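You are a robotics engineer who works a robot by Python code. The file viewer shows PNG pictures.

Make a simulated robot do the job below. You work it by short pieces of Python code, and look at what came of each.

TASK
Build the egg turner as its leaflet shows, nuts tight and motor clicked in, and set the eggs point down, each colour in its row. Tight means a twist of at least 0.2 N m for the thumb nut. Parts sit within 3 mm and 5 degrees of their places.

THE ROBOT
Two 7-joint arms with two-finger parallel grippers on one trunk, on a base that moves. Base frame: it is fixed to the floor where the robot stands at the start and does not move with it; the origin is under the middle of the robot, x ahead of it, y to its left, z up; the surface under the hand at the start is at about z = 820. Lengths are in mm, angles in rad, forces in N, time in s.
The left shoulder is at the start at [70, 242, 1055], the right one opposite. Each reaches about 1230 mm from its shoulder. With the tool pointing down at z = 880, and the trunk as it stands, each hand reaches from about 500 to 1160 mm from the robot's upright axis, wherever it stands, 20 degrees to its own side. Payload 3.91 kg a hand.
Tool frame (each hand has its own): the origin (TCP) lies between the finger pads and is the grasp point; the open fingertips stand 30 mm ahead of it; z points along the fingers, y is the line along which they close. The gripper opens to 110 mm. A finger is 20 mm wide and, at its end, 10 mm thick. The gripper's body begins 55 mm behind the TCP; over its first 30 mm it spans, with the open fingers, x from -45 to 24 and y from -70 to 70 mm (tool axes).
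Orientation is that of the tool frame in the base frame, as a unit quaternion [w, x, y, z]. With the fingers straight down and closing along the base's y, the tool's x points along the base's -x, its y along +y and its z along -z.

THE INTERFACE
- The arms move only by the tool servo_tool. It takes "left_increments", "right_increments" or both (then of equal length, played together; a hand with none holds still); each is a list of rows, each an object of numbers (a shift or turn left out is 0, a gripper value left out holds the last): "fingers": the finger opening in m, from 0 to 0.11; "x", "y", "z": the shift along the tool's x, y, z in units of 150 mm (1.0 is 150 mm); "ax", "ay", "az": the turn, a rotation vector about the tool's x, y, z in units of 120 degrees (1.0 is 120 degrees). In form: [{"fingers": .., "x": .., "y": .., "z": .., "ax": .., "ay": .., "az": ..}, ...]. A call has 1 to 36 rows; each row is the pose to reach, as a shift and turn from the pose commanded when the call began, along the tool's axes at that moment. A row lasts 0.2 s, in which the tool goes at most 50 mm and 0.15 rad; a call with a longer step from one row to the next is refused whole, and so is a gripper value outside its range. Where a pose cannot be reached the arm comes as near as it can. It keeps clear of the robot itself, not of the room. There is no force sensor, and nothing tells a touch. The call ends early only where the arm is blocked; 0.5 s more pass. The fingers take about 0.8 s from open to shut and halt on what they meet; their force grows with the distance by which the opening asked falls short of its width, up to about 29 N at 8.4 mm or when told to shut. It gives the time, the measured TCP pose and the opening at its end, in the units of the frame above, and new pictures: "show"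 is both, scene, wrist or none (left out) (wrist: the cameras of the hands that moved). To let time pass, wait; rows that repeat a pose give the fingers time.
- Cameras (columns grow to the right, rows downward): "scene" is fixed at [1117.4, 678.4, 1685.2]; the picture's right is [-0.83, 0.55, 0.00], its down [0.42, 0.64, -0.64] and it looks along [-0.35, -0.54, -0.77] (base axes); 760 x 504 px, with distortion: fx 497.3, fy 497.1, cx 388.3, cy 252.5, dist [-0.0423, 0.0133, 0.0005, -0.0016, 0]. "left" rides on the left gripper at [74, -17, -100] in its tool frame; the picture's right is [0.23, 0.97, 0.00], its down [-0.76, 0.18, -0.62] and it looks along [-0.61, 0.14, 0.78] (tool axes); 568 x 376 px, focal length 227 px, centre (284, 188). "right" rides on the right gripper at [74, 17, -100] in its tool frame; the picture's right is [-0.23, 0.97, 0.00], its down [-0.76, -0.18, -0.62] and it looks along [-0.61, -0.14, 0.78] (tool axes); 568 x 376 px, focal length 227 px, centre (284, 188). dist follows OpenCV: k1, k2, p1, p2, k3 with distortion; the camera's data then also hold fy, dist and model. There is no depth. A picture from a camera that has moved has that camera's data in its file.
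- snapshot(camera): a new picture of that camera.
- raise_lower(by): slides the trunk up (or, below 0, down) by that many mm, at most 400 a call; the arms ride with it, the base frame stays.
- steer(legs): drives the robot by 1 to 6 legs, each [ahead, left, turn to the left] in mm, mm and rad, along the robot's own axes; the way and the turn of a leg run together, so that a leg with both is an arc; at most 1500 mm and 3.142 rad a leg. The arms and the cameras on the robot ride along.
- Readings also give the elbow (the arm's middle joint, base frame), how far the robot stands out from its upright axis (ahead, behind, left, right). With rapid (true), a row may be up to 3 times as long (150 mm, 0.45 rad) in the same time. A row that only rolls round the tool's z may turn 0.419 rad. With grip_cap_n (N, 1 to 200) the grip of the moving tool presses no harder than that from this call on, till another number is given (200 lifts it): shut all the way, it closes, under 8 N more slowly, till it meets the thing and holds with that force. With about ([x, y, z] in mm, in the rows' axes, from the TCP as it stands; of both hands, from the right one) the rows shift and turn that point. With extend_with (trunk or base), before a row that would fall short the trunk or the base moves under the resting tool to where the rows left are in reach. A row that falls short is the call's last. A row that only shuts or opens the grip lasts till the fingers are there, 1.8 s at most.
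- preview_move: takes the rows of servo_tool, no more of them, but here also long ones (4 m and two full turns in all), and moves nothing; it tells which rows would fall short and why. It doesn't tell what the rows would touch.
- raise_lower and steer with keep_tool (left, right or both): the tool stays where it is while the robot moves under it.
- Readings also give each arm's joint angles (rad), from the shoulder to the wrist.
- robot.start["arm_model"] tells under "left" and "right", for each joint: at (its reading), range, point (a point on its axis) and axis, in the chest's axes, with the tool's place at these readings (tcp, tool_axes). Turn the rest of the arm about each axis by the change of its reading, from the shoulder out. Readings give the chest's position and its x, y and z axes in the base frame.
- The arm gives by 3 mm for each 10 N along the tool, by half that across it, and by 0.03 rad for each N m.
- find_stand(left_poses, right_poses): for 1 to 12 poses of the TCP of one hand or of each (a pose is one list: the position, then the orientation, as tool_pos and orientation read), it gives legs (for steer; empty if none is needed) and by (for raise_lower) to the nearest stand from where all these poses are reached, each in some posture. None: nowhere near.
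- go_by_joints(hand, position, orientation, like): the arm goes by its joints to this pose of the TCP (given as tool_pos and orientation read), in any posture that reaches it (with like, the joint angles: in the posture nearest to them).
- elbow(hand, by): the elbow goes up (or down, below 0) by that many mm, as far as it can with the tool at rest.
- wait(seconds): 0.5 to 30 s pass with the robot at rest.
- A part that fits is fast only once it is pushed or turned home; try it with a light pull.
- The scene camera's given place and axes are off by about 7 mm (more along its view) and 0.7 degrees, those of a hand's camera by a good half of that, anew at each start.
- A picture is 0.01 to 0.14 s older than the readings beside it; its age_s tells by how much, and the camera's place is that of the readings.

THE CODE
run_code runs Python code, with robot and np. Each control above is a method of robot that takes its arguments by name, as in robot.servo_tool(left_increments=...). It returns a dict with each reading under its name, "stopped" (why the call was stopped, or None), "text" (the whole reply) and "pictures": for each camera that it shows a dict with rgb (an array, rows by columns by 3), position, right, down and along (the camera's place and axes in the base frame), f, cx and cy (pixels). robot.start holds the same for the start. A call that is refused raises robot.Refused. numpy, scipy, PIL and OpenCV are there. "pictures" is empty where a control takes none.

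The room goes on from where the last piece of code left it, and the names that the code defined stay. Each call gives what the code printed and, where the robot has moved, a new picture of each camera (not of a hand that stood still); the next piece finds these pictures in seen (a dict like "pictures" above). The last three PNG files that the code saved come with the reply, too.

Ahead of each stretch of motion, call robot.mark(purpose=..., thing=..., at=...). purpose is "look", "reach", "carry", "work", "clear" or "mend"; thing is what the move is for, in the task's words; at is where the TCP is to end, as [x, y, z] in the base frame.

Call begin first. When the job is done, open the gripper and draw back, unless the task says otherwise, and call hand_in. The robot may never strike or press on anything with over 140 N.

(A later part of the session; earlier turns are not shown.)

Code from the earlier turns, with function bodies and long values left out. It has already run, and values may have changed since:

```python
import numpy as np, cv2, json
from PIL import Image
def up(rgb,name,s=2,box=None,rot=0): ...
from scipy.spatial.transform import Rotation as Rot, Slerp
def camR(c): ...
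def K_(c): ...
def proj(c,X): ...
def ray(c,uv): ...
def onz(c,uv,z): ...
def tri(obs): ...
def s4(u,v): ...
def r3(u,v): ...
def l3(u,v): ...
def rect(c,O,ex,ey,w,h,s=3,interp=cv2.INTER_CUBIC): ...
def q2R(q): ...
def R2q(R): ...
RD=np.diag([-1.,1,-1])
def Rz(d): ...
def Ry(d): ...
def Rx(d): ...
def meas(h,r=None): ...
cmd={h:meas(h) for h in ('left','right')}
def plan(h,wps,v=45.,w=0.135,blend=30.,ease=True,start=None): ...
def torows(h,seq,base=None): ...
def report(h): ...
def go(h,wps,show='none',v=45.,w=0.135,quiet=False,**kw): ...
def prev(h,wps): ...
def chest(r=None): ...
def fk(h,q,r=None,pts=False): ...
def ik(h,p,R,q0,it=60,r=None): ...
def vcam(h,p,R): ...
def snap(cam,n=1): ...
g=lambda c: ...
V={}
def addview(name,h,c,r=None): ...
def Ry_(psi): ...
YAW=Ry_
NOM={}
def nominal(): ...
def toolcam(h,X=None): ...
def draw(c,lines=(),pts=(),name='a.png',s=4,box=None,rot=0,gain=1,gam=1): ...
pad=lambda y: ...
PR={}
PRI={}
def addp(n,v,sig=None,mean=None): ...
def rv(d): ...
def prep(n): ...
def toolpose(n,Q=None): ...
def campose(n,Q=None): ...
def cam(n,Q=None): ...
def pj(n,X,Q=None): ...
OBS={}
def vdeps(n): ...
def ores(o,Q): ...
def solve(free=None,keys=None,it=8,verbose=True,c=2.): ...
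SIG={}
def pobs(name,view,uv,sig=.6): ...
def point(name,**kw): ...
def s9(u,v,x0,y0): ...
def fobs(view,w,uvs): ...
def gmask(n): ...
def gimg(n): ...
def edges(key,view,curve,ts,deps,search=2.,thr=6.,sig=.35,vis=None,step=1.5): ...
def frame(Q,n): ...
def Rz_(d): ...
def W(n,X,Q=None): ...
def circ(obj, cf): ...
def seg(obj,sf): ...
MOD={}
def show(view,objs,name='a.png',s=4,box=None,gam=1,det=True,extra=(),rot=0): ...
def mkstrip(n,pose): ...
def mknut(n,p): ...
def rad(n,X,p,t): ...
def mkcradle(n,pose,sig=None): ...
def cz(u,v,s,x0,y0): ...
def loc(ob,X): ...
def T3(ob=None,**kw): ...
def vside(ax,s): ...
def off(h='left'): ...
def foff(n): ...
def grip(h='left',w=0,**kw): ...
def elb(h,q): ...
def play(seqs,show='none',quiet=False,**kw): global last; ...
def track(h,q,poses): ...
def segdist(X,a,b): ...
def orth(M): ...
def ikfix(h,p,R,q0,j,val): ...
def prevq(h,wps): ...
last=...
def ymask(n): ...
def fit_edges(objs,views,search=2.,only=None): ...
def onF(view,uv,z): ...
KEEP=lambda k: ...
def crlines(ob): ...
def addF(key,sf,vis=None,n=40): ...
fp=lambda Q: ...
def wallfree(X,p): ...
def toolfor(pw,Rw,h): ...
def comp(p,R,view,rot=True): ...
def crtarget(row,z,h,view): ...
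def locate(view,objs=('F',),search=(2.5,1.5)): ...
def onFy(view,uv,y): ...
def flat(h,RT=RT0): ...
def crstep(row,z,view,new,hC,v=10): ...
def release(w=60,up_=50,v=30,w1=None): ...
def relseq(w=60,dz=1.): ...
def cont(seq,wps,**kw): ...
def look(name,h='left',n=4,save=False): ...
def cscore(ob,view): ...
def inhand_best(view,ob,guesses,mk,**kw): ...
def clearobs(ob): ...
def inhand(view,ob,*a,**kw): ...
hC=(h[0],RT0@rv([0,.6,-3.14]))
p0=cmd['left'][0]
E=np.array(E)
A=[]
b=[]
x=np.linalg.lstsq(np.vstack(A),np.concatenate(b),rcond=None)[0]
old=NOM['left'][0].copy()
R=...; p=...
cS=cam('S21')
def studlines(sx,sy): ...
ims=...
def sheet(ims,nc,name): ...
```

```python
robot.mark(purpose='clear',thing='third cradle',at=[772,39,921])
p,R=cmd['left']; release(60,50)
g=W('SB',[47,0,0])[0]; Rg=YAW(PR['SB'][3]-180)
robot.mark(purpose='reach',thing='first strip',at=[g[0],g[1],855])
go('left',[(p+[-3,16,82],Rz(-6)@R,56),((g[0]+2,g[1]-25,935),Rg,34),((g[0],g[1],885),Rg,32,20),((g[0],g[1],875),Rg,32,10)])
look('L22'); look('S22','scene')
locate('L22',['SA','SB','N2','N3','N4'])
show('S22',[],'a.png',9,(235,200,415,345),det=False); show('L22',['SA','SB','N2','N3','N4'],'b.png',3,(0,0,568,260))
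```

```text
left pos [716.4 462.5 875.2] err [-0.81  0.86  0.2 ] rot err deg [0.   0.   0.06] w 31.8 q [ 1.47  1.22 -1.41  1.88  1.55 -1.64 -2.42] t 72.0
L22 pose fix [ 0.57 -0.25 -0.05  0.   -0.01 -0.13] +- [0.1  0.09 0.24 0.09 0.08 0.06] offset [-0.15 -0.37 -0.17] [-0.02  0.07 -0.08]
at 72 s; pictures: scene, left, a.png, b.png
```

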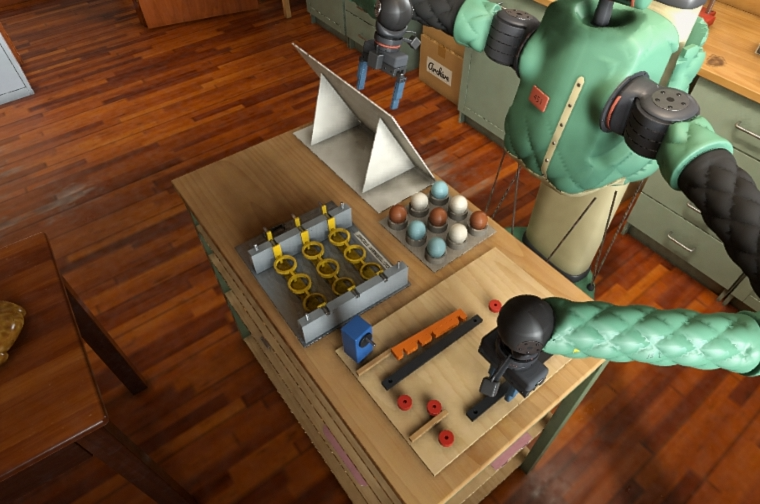

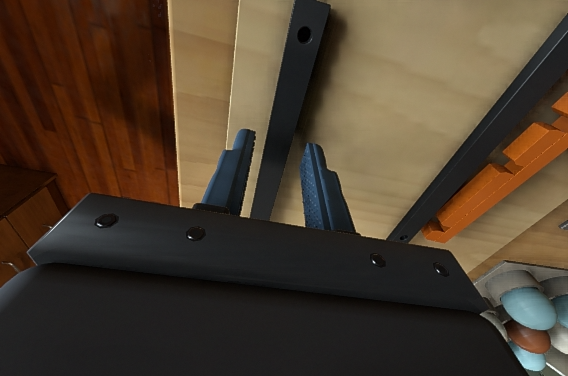

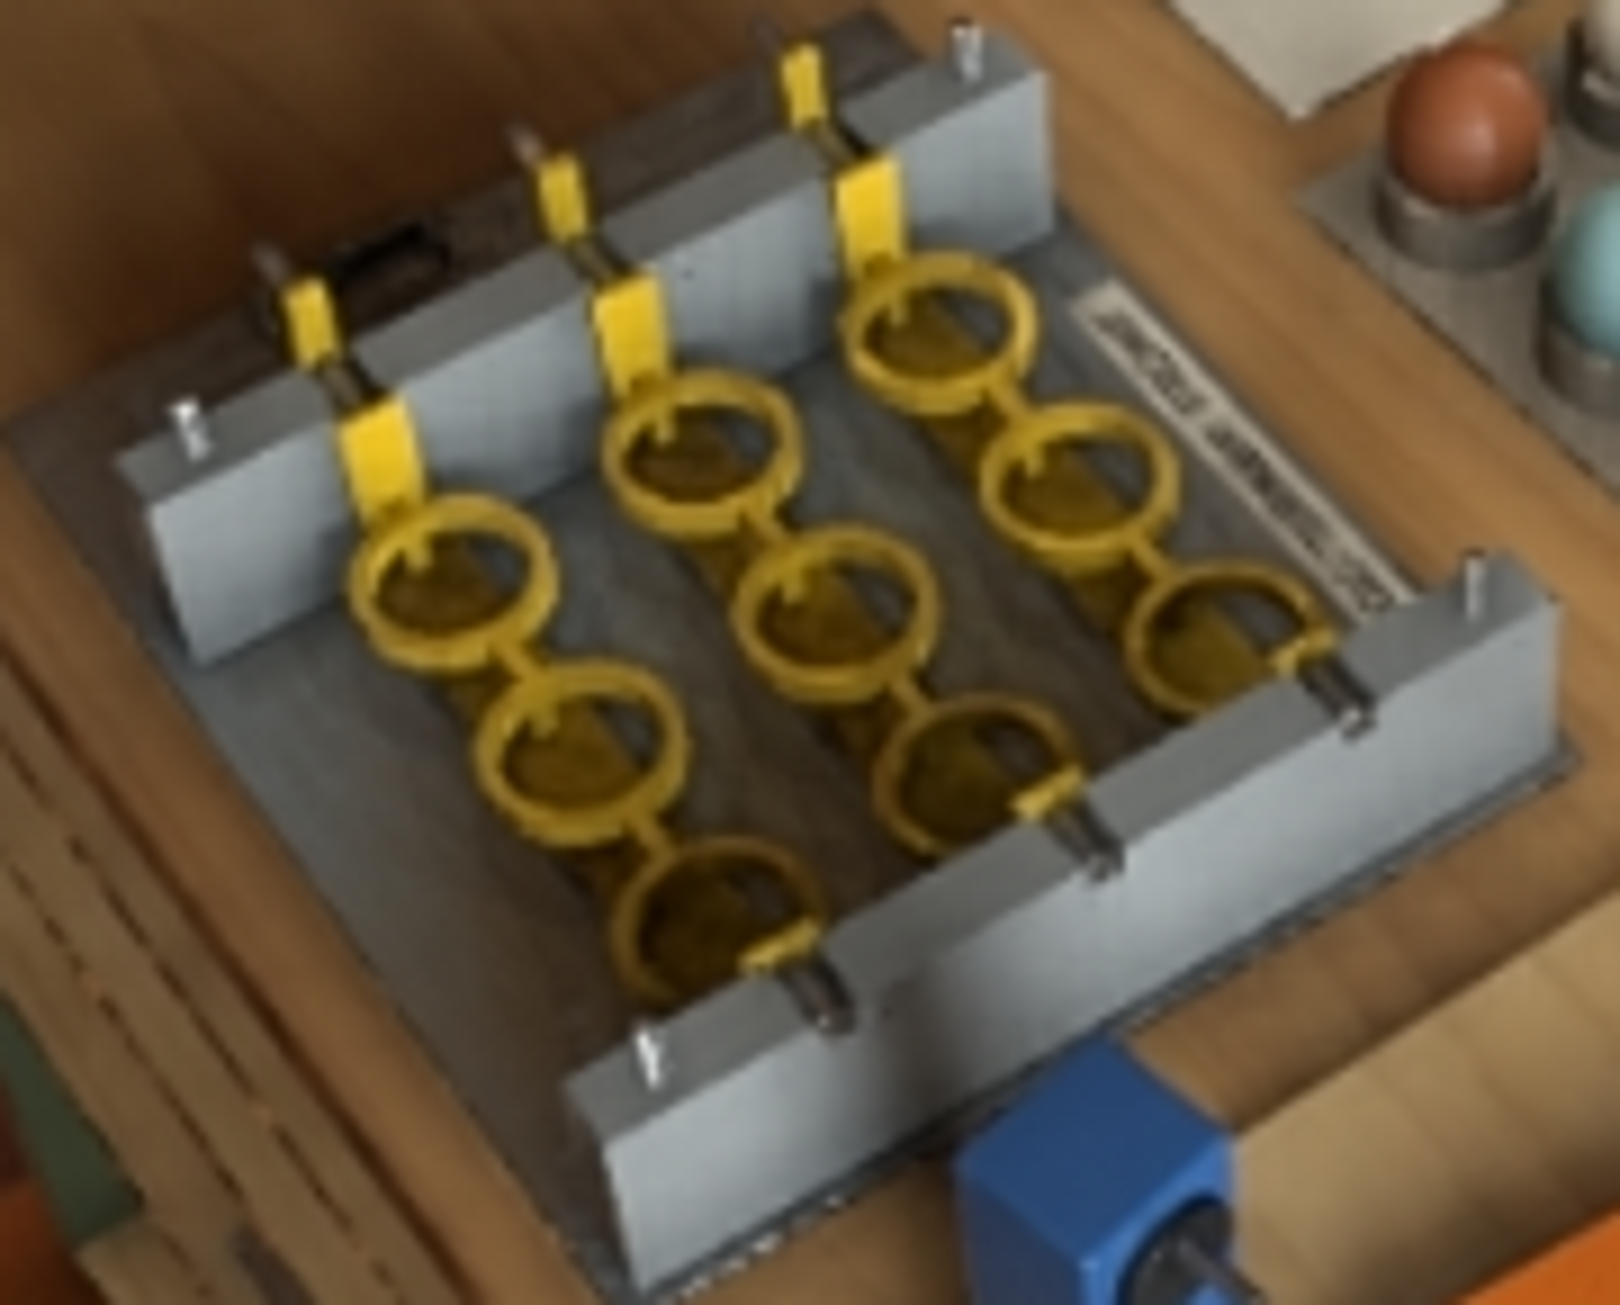

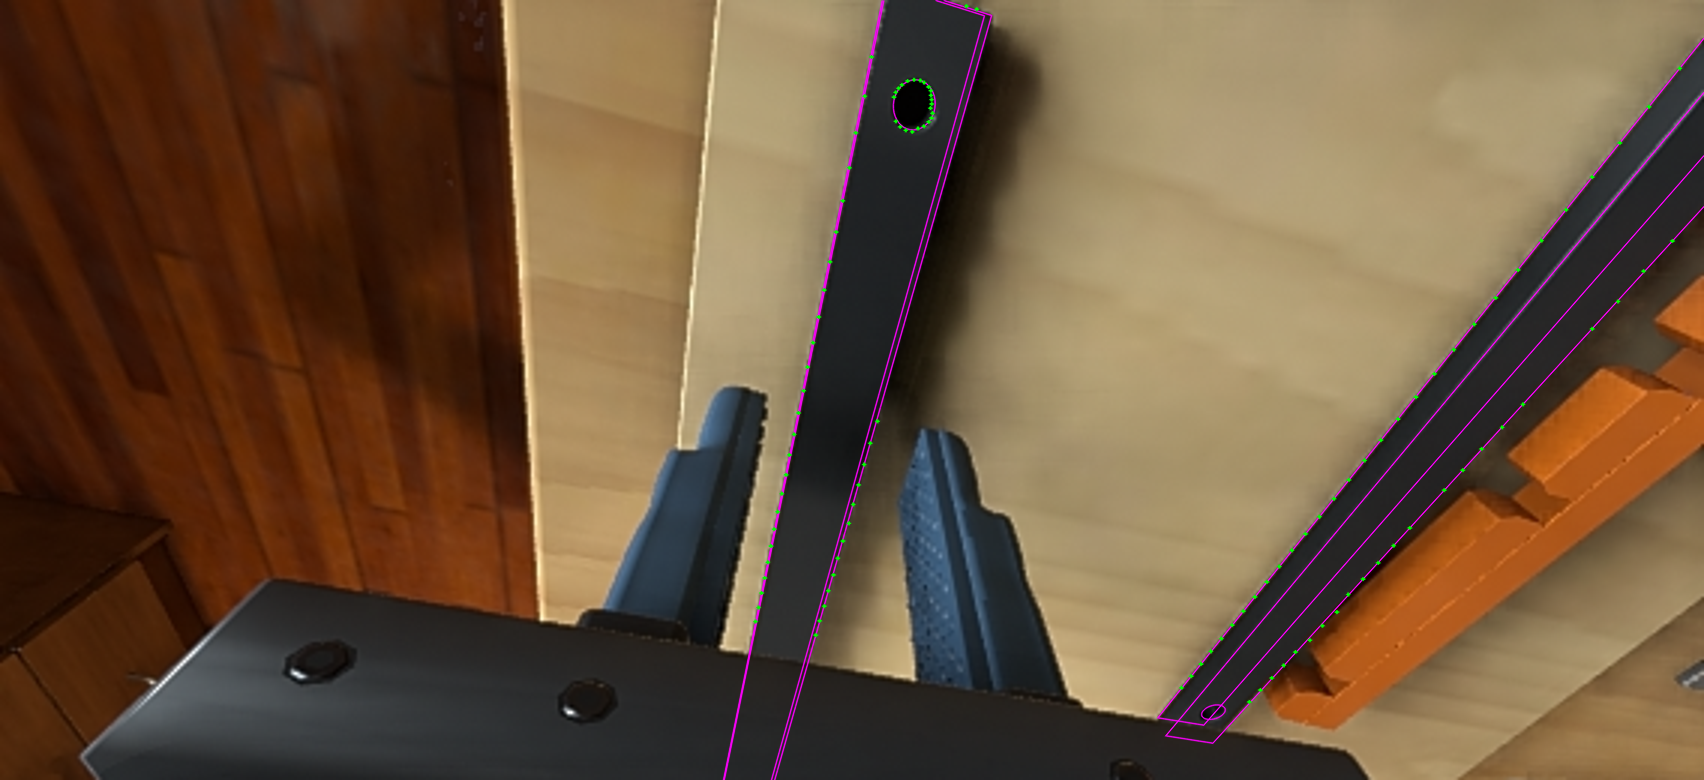

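```python
o=foff('L22')[0]
go('left',[((g[0]-o[0],g[1]-o[1],855-o[2]),Rg,28,8)]); grip('left',0)
assert 15<last['left_gripper_width']<20
look('L23')
RTS=RD.T@Rz_(180)
def mkstrip6(n,pose,sig):
    mkstrip(n,pose); addp(n,pose,sig)
    for i,(key,cv,ts,deps,vis) in enumerate(MOD[n]):
        if key[0] in('l','lb'): MOD[n][i]=(key,cv,np.linspace(.01,.99,160),deps,vis)
hS=inhand('L23','Sh',np.array([-47,0,23.8]),RTS,['L23'],mkstrip6,sig=[2,2,1,2,.5,.5])
robot.mark(purpose='carry',thing='first strip',at=W('F',[47,-109.3,31.3])[0].tolist())
p=cmd['left'][0]; pt,Rt=toolfor(W('F',[0,-109.3,19+7.6+9])[0],Rz_(PR['F'][3]),(hS[0],RTS)); print(pt)
print(prevq('left',[(p+[0,0,120],None),(pt+[0,0,40],Rt),(pt+[0,0,-28],Rt)]))
go('left',[(p+[0,0,25],None,0,16),(p+[12,-35,118],None,0),(pt+[-6,22,40],Rt,0),(pt+[0,0,12],Rt,0,18),(pt,Rt,0,7)])
look('L24'); look('S24','scene')
show('L24',['F'],'b.png',3,(0,0,568,260),det=False)
```

```text
left pos [717.7 461.  855.2] err [ 0.35 -1.01  0.03] rot err deg [0.   0.   0.06] w 28.9 q [ 1.44  1.21 -1.41  1.87  1.54 -1.62 -2.42] t 73.4
left pos [717.4 460.9 855.5] err [ 0.05 -1.11  0.33] rot err deg [0.   0.   0.06] w 16.8 q [ 1.44  1.21 -1.41  1.87  1.54 -1.61 -2.42] t 73.9
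Sh world [669.68 458.53 831.87   3.42  -0.71   0.1 ] +- [0.07 0.17 0.7  0.09 0.44 0.38] in tool [-47.56  -0.3   24.33] [-0.66  0.03 -0.24]
[894.   -66.88 941.19]
every row is in reach
left pos [894.9 -66.4 940.9] err [ 0.9   0.48 -0.29] rot err deg [-0.23 -0.    0.1 ] w 0.1 q [ 1.57  0.26 -1.42  1.3   1.53 -1.71 -2.06] t 78.9
at 79 s; pictures: scene, left, b.png
```

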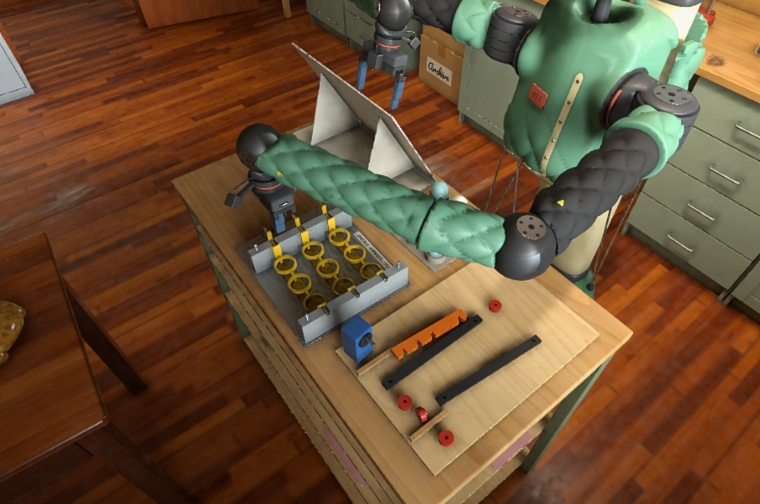

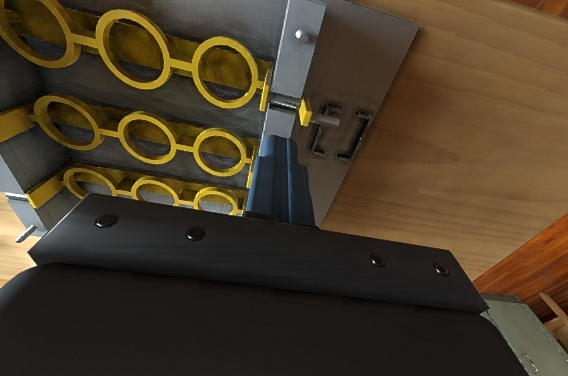

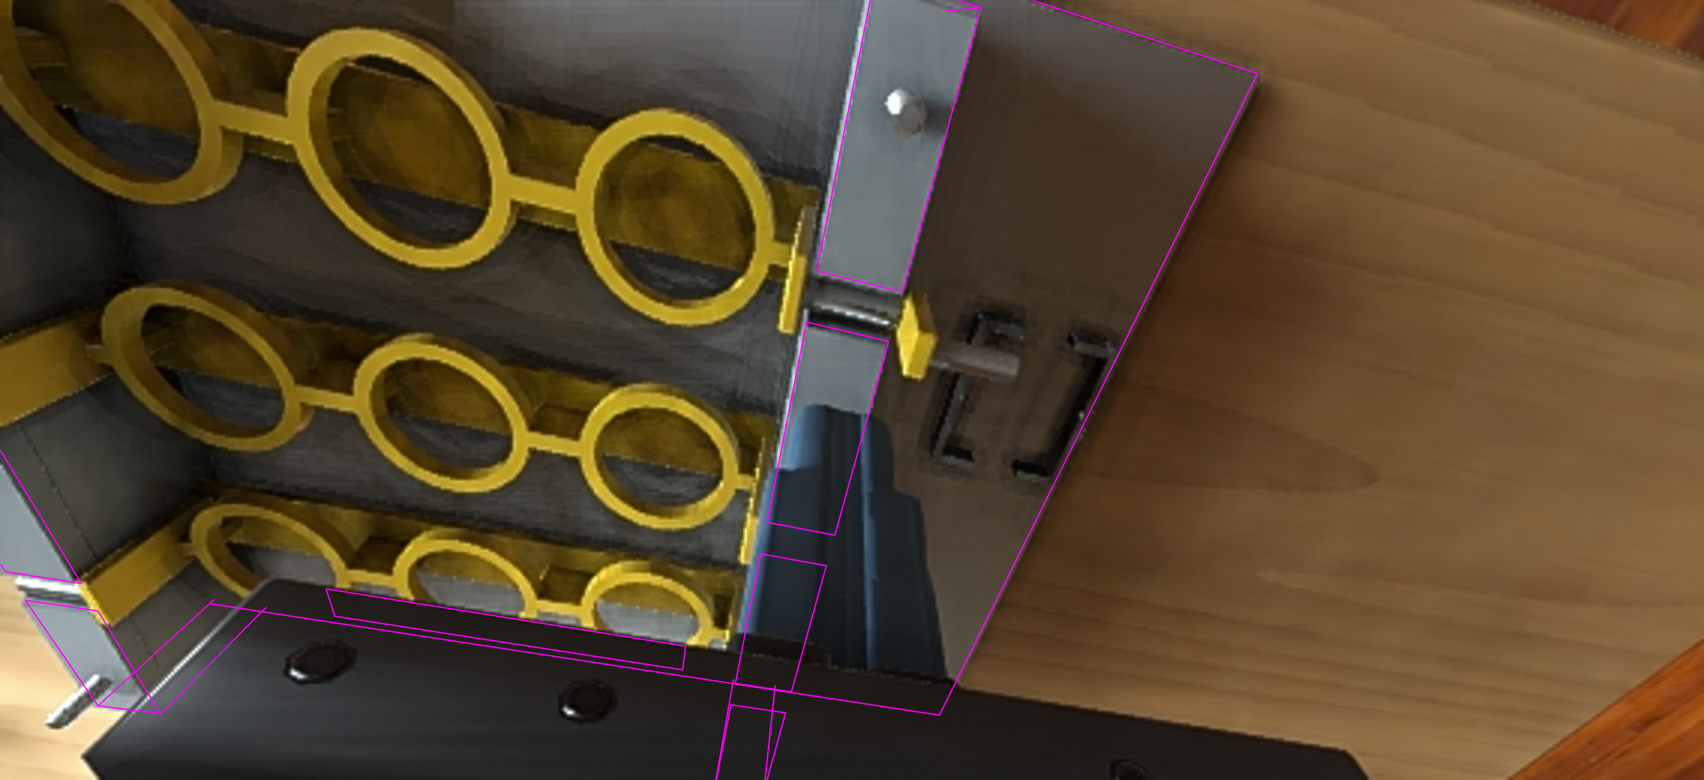

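```python
look('S24','scene',n=8)
show('S24',['SA','N2','N3','N4'],'a.png',10,(380,315,555,460),det=False); show('L23',['Sh'],'b.png',5,(180,0,420,240))
```

```text
at 79 s; pictures: a.png, b.png
```

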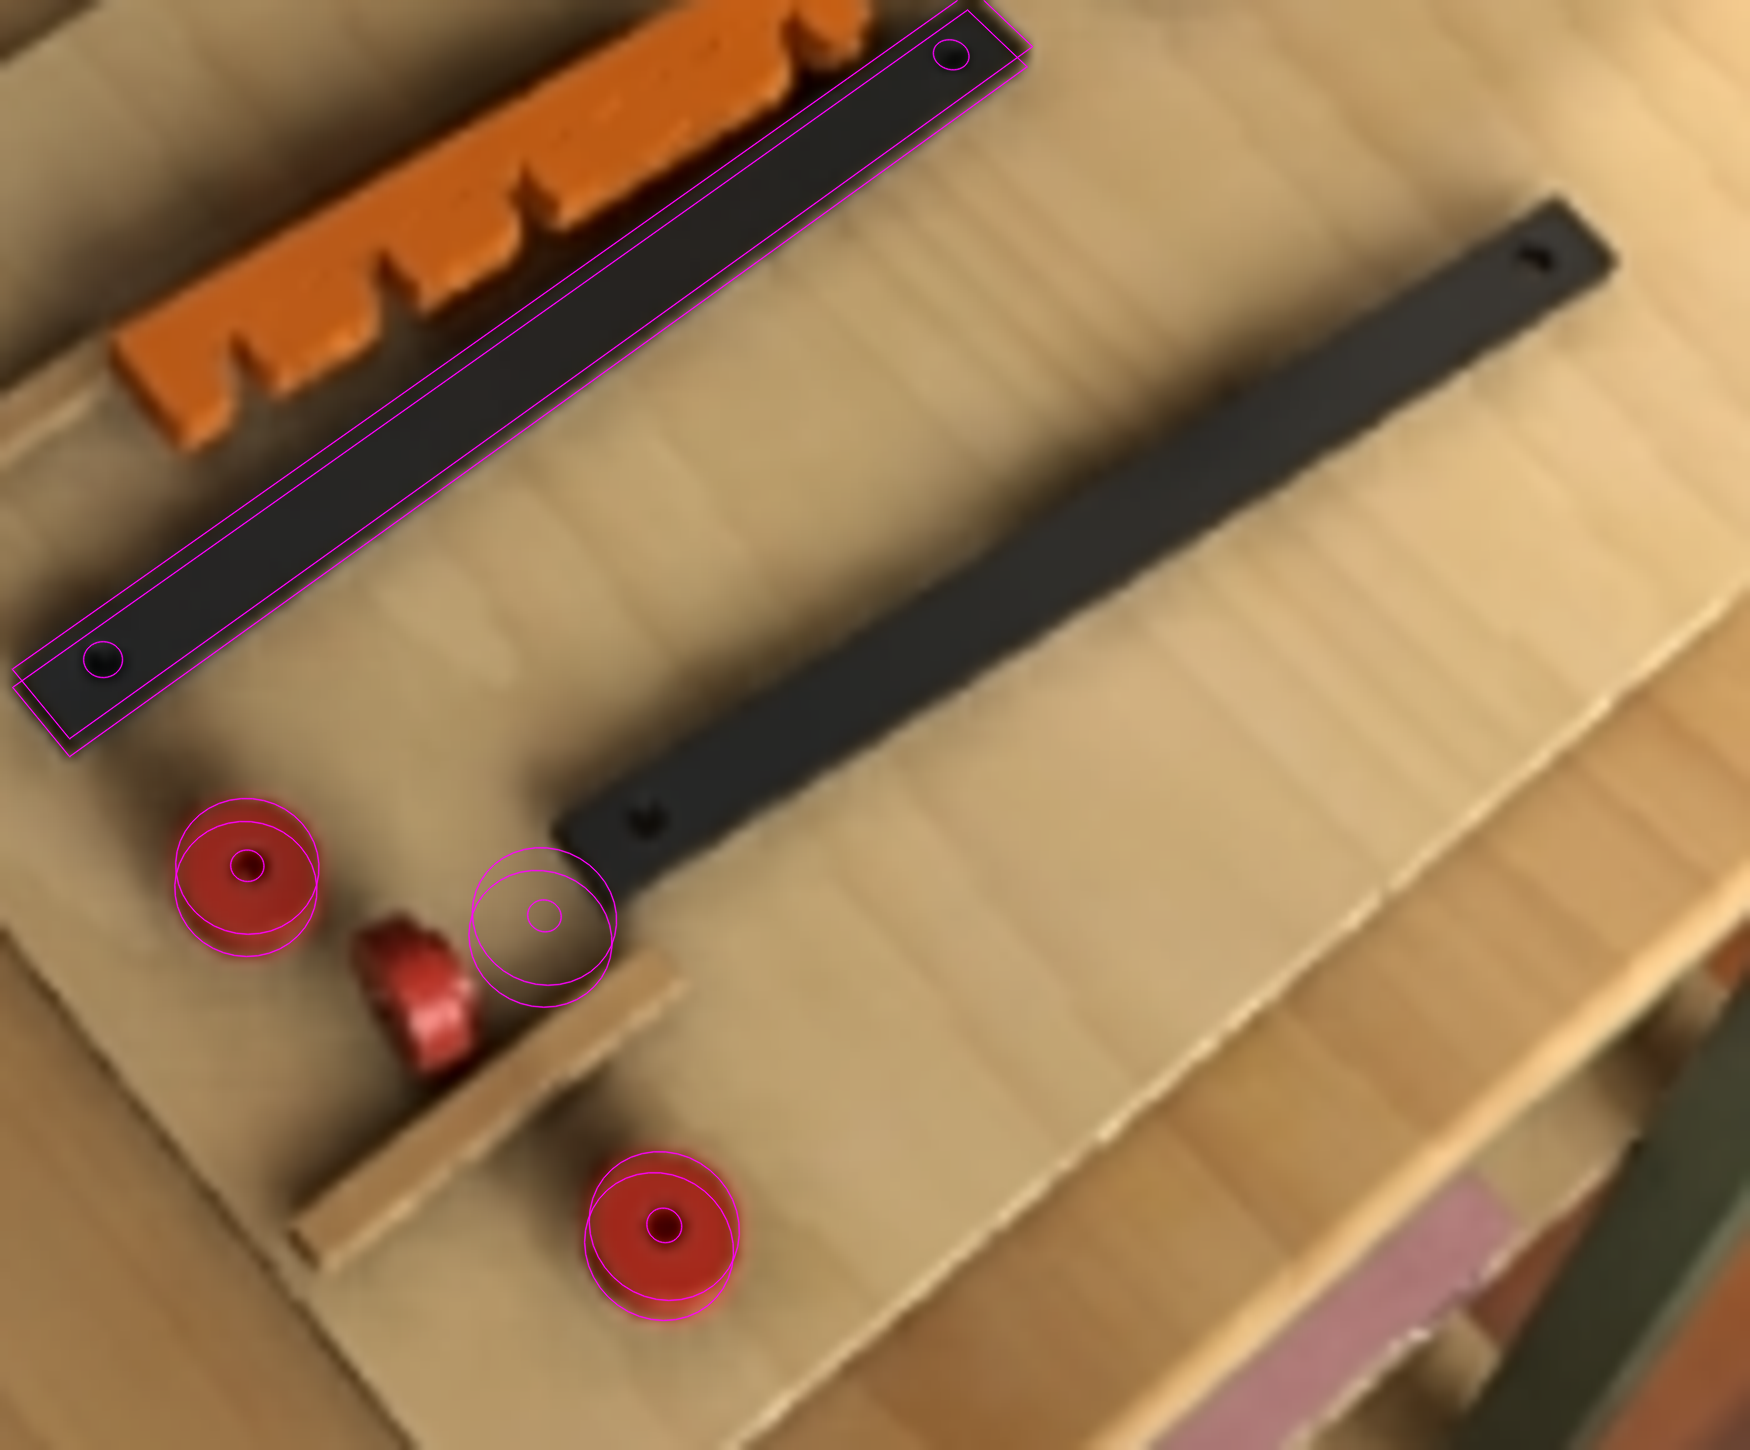

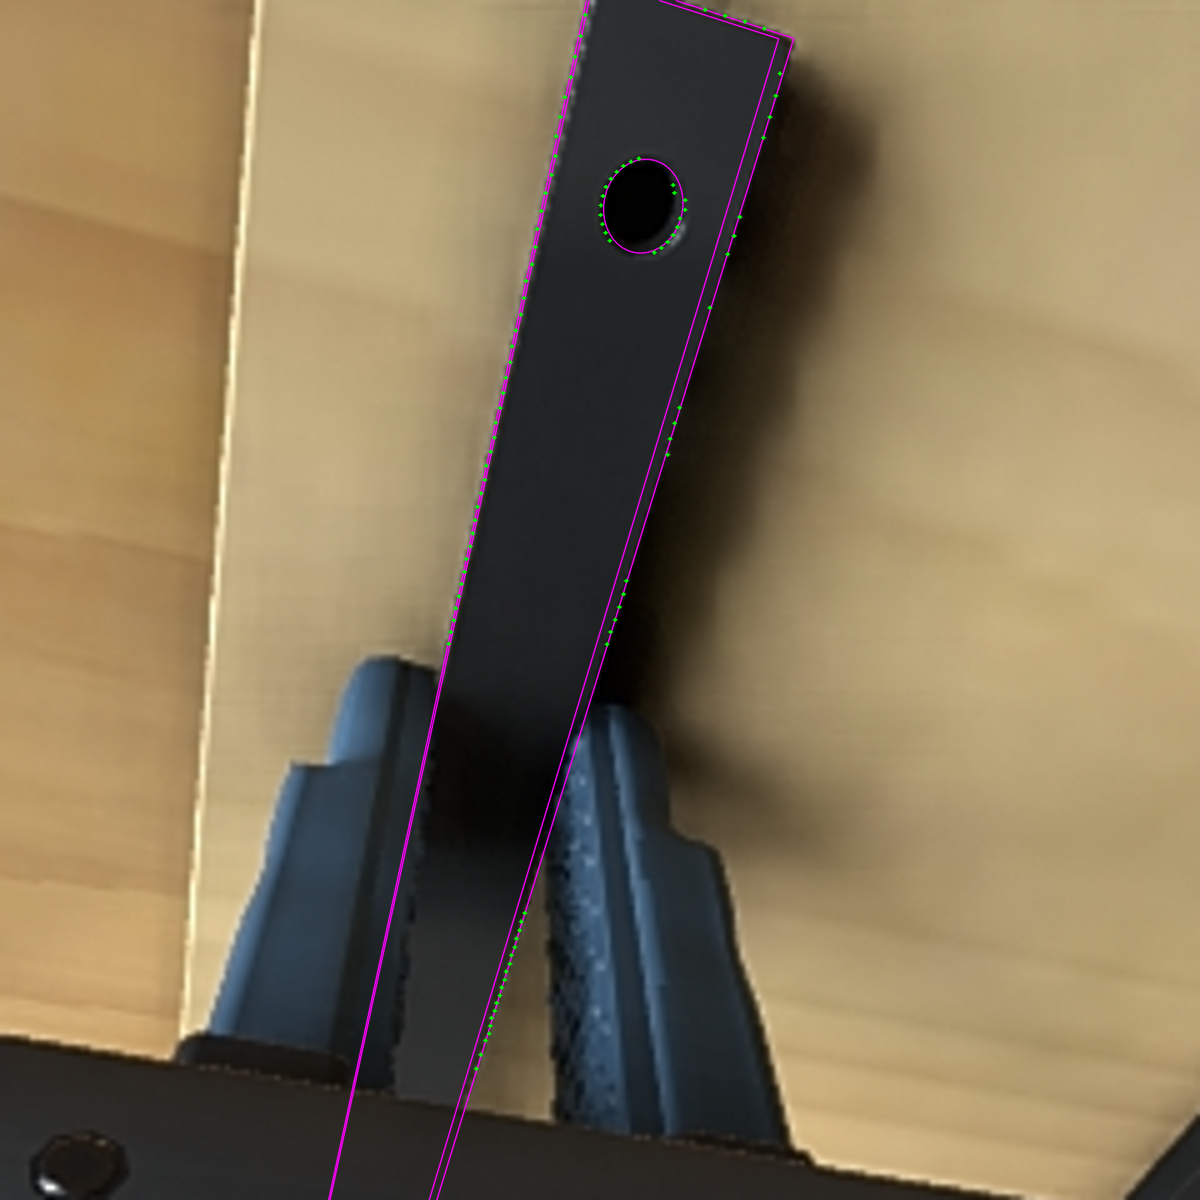

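```python
locate('L24')
for k in OBS:
    if k[0]=='e' and k[1][0] in('SB','N3'): OBS[k]['old']=True
cS=cam('S24'); a=onz(cS,cz(1535,258,10,380,315),831.2); b=onz(cS,cz(648,820,10,380,315),831.2); print(a,b,np.linalg.norm(a-b))
mkstrip('SB2',[*(a+b)/2,np.degrees(np.arctan2(*(b-a)[1::-1]))]); addp('SB2',PR['SB2'],[5,5,.2,3])
for s in(2,1.5): fit_edges(['SB2'],['S24'],s); solve(free=['SB2'],keys=KEEP,verbose=False)
print(PR['SB2'])
print('nut',onz(cS,cz(417,992,10,380,315),836.6))
for uv in[(655,955),(293,1222),(318,1252),(680,982)]: print('stick2',onz(cS,cz(*uv,10,380,315),833))
show('L24',['F'],'b.png',12,(290,85,390,170),det=False,gam=.6)
show('L24',[],'c.png',20,(285,20,320,55),det=False,extra=studlines(1,-1))
```

```text
L24 pose fix [ 0.26 -0.08 -1.72  0.13 -0.07  0.02] +- [0.11 0.09 0.13 0.05 0.06 0.03] offset [ 1.02 -0.91 -1.67] [-0.08 -0.02  0.11]
[588.25 418.14 831.2 ] [808.25 412.25 831.2 ] 220.07859618346706
[698.54 414.89 831.22  -1.76]
nut [864.37 416.54 836.6 ]
stick2 [823.75 433.88 833.  ]
stick2 [905.74 436.85 833.  ]
stick2 [905.19 443.54 833.  ]
stick2 [823.15 440.39 833.  ]
at 79 s; pictures: b.png, c.png
```

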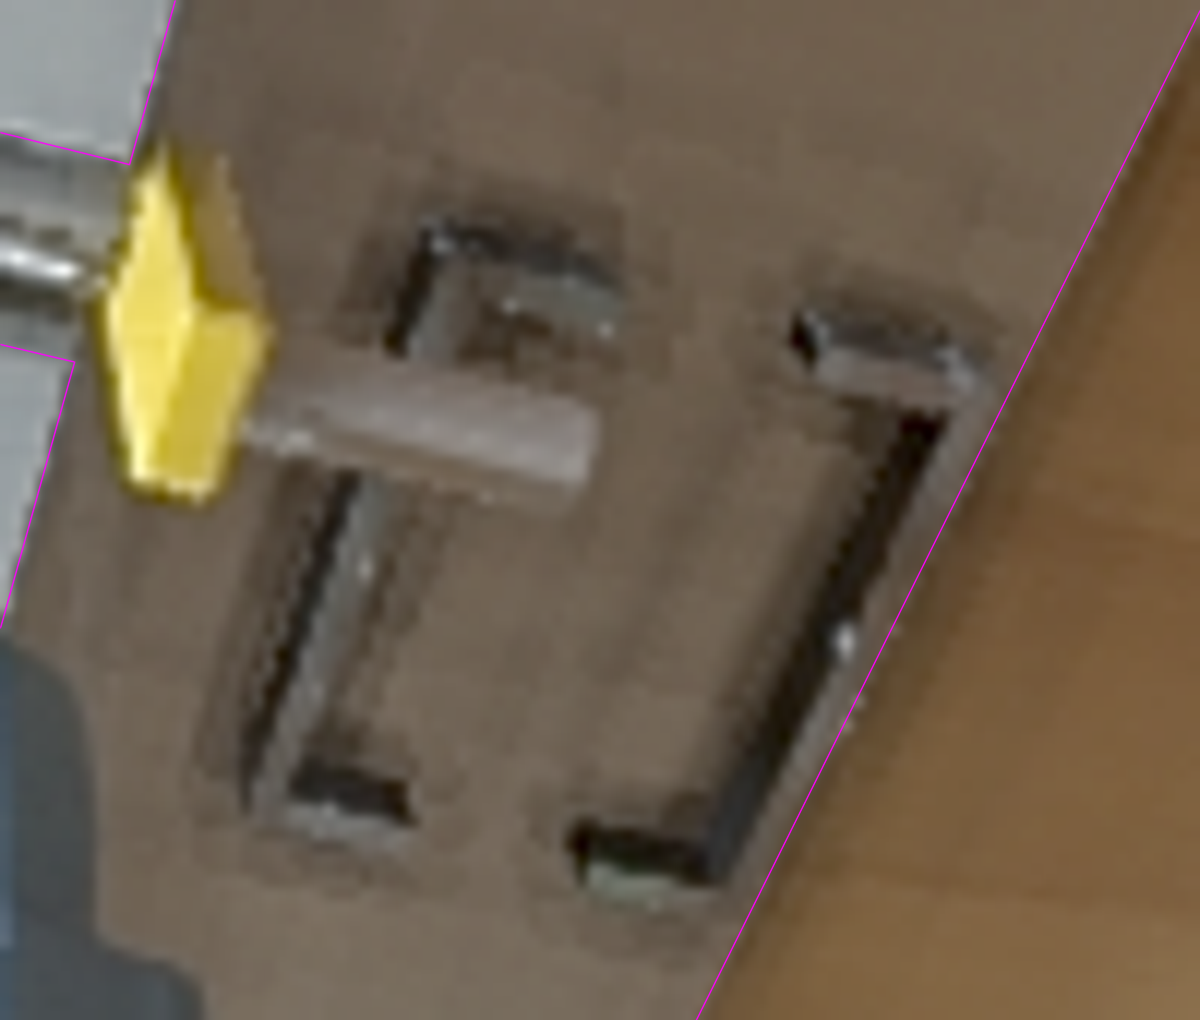

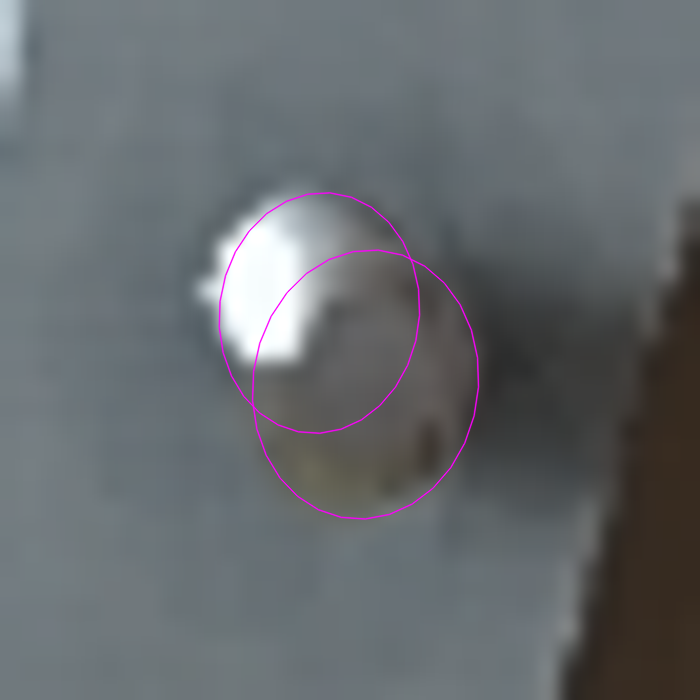

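```python
Rg=YAW(PR['SB2'][3]-180)
robot.mark(purpose='mend',thing='first strip (slipped)',at=[716,414,854])
p=cmd['left'][0]
go('left',[(p+[-3,20,25],None,10),((820,330,960),Rg,30),((800,405,905),Rg,30,25)])
look('L25'); locate('L25',['SA','N2','N4'])
for s in(2,1.5): fit_edges(['SB2'],['L25'],s); solve(free=['SB2'],keys=KEEP,verbose=False)
print(PR['SB2'])
show('L25',['SA','SB2'],'b.png',3,(0,0,568,260),det=False); show('L25',[],'a.png',9,(200,0,380,170),det=False,gam=.6)
```

```text
left pos [799.6 403.6 907.2] err [-0.4 -1.4  2.2] rot err deg [-0.22  0.35  0.04] w 29.7 q [ 1.48  1.02 -1.36  1.7   1.54 -1.7  -2.49] t 83.0
L25 pose fix [ 0.63 -0.66  0.06  0.03 -0.05 -0.23] +- [0.13 0.15 0.13 0.09 0.09 0.03] offset [ 0.16 -1.96  3.2 ] [-0.17  0.3  -0.14]
[698.58 415.06 831.28  -1.65]
at 83 s; pictures: scene, left, b.png, a.png
```

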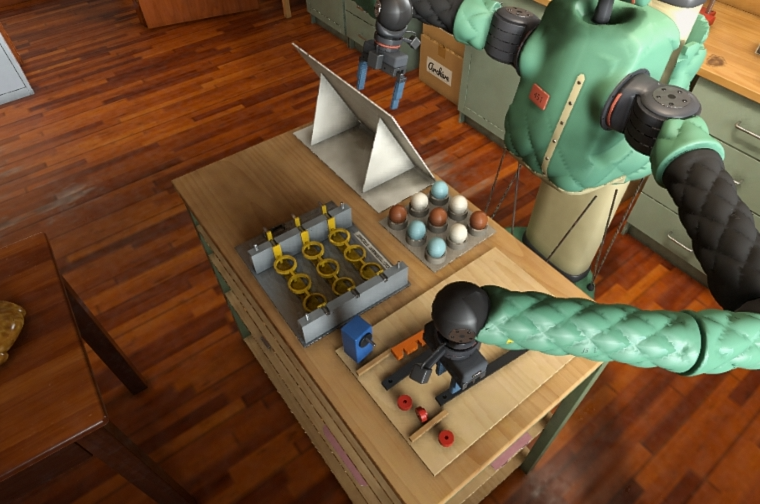

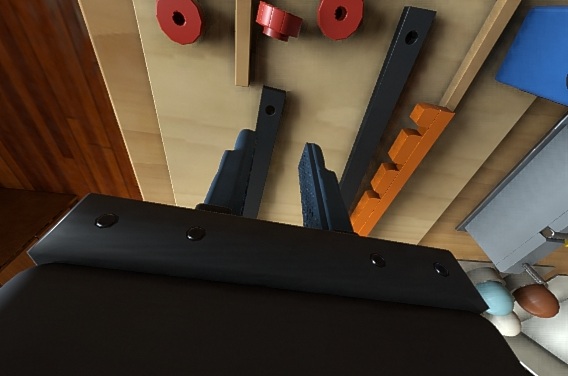

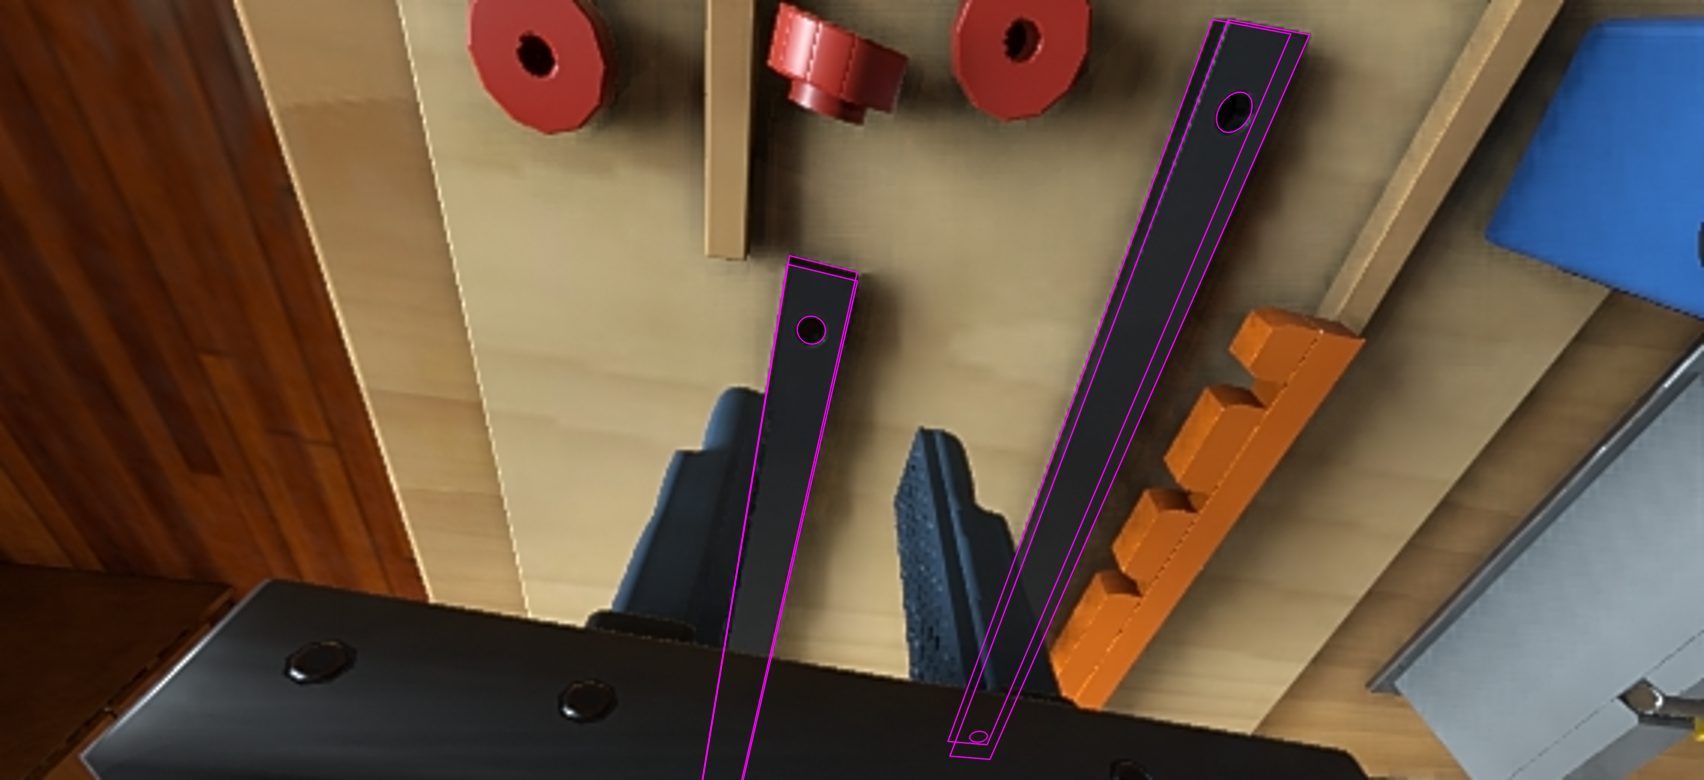

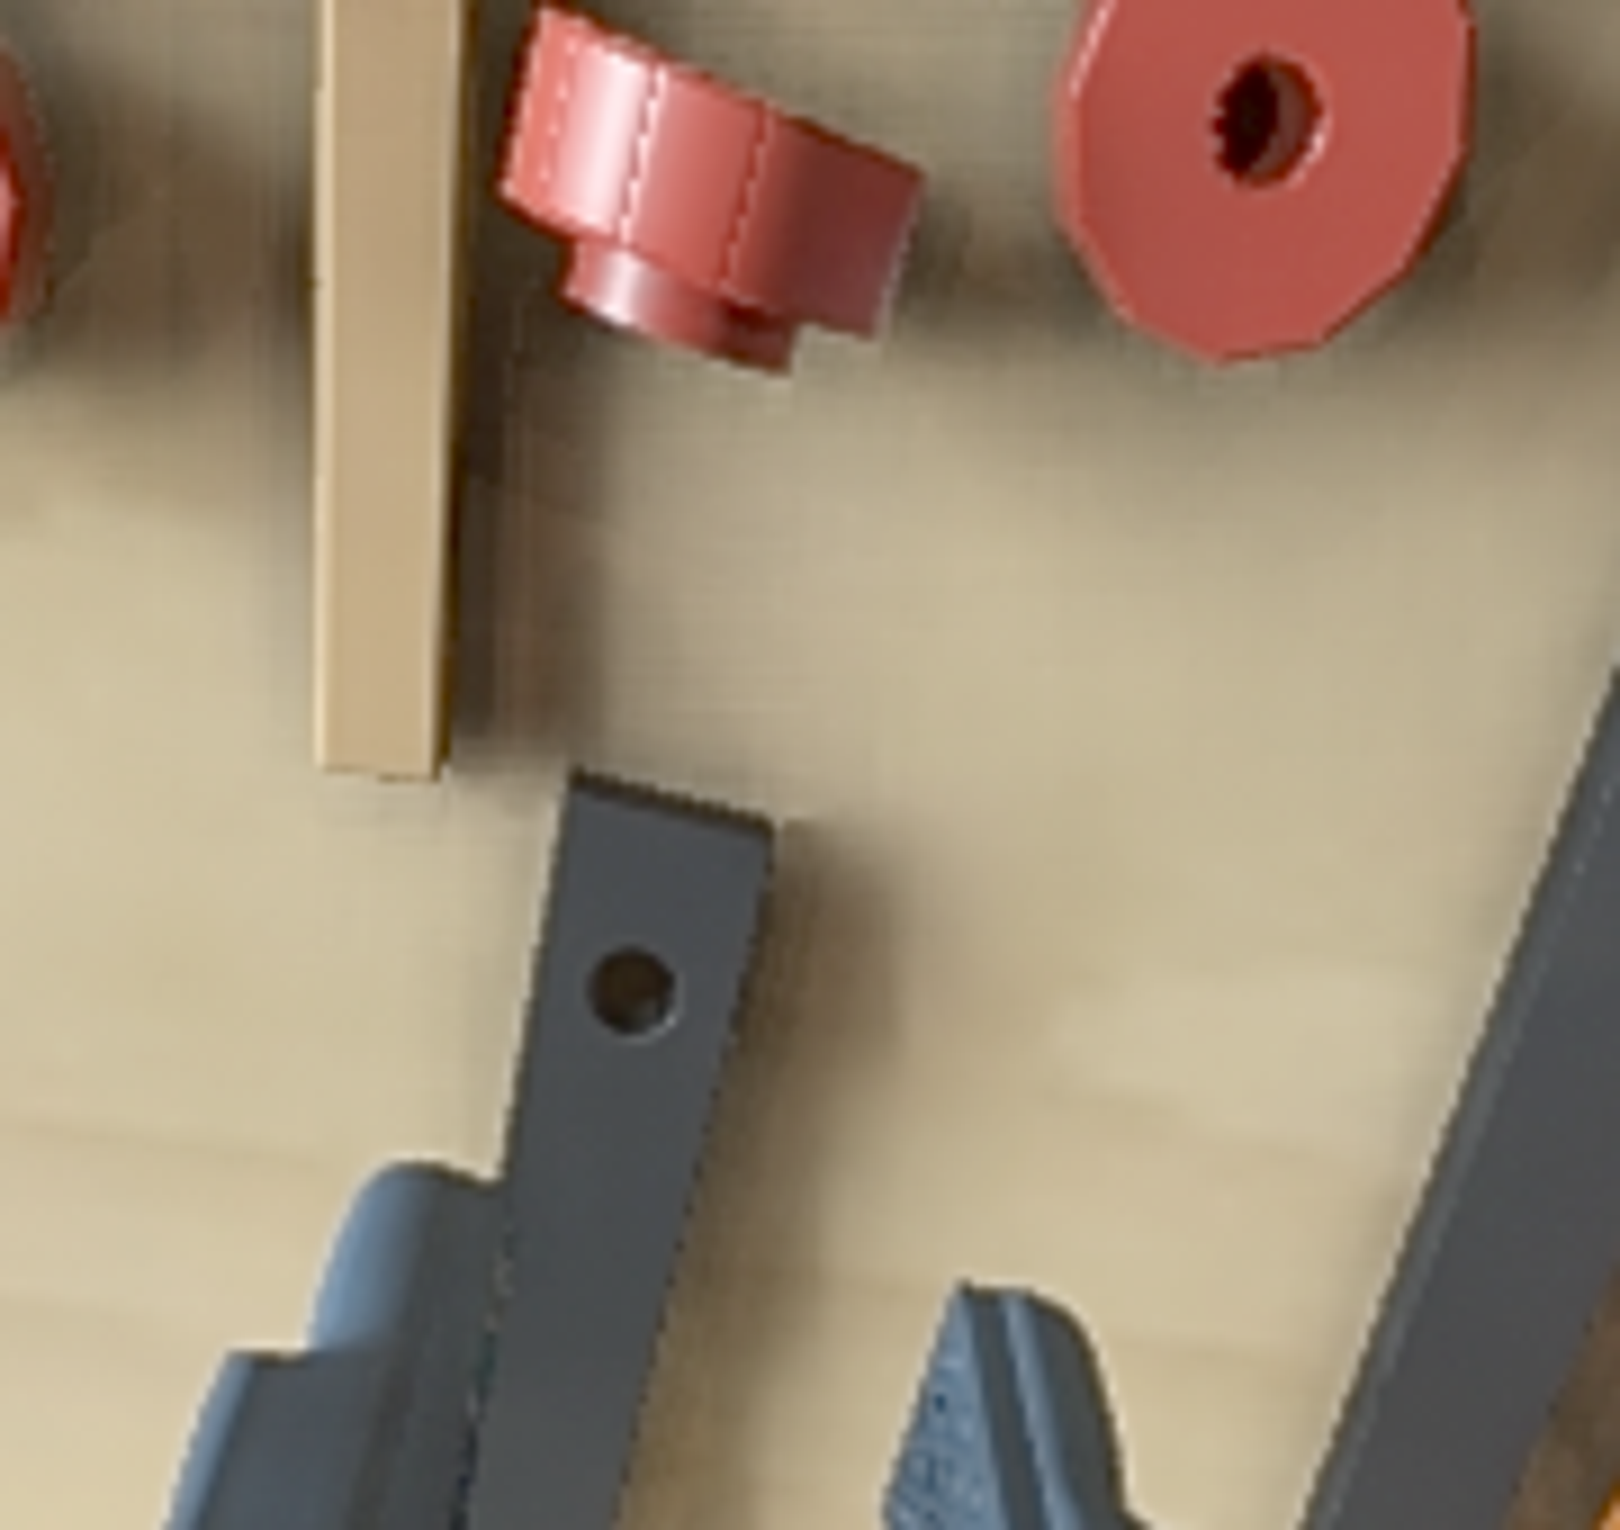

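```python
g=W('SB2',[18,0,0])[0]; Rg=YAW(PR['SB2'][3]-180)
go('left',[((g[0]+4,g[1],880),Rg,30,30),((g[0],g[1],868),Rg,30,10),((g[0],g[1],853.6),Rg,28,6)]); grip('left',0)
look('L26'); locate('L26',['SA'])
robot.mark(purpose='carry',thing='first strip',at=W('F',[18,-109.3,31])[0].tolist())
go('left',[(cmd['left'][0]+[0,0,16],None,0,6)])
look('L27'); look('S27','scene'); locate('L27',['SA'])
clearobs('Sh')
hS=inhand('L27','Sh',np.array([-18,0,22.5]),RTS,['L27','S27'],mkstrip6,sig=[1,1,1,2,.5,2])
show('L27',['Sh'],'b.png',4,(180,0,420,240)); show('S27',['Sh'],'a.png',10,(410,305,560,425))
```

```text
left pos [717.  413.6 855.1] err [ 0.43 -0.94  1.5 ] rot err deg [ 0.    0.   -0.07] w 28.3 q [ 1.46  1.16 -1.43  1.91  1.53 -1.61 -2.43] t 85.2
left pos [716.7 413.4 855.2] err [ 0.13 -1.14  1.6 ] rot err deg [ 0.    0.   -0.07] w 16.8 q [ 1.46  1.16 -1.43  1.91  1.53 -1.61 -2.43] t 85.8
L26 pose fix [ 0.02 -0.29  0.25 -0.05 -0.07 -0.08] +- [0.4  0.25 0.31 0.11 0.1  0.09] offset [-0.35 -1.86  2.87] [-0.06 -0.1  -0.12]
left pos [715.8 414.3 869.8] err [-0.77 -0.24  0.2 ] rot err deg [ 0.    0.11 -0.07] w 16.8 q [ 1.47  1.16 -1.42  1.92  1.55 -1.63 -2.42] t 87.0
L27 pose fix [ 0.02 -0.26  0.39 -0.08 -0.04 -0.05] +- [0.31 0.23 0.29 0.11 0.09 0.07] offset [-0.53 -1.42  0.51] [-0.12  0.08 -0.13]
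Sh world [696.78 414.01 845.97  -2.45  -0.34   1.72] +- [0.34 0.11 0.45 0.09 0.46 0.29] in tool [-19.25  -0.35  24.16] [-0.22  1.64 -0.67]
at 87 s; pictures: scene, left, b.png, a.png
```

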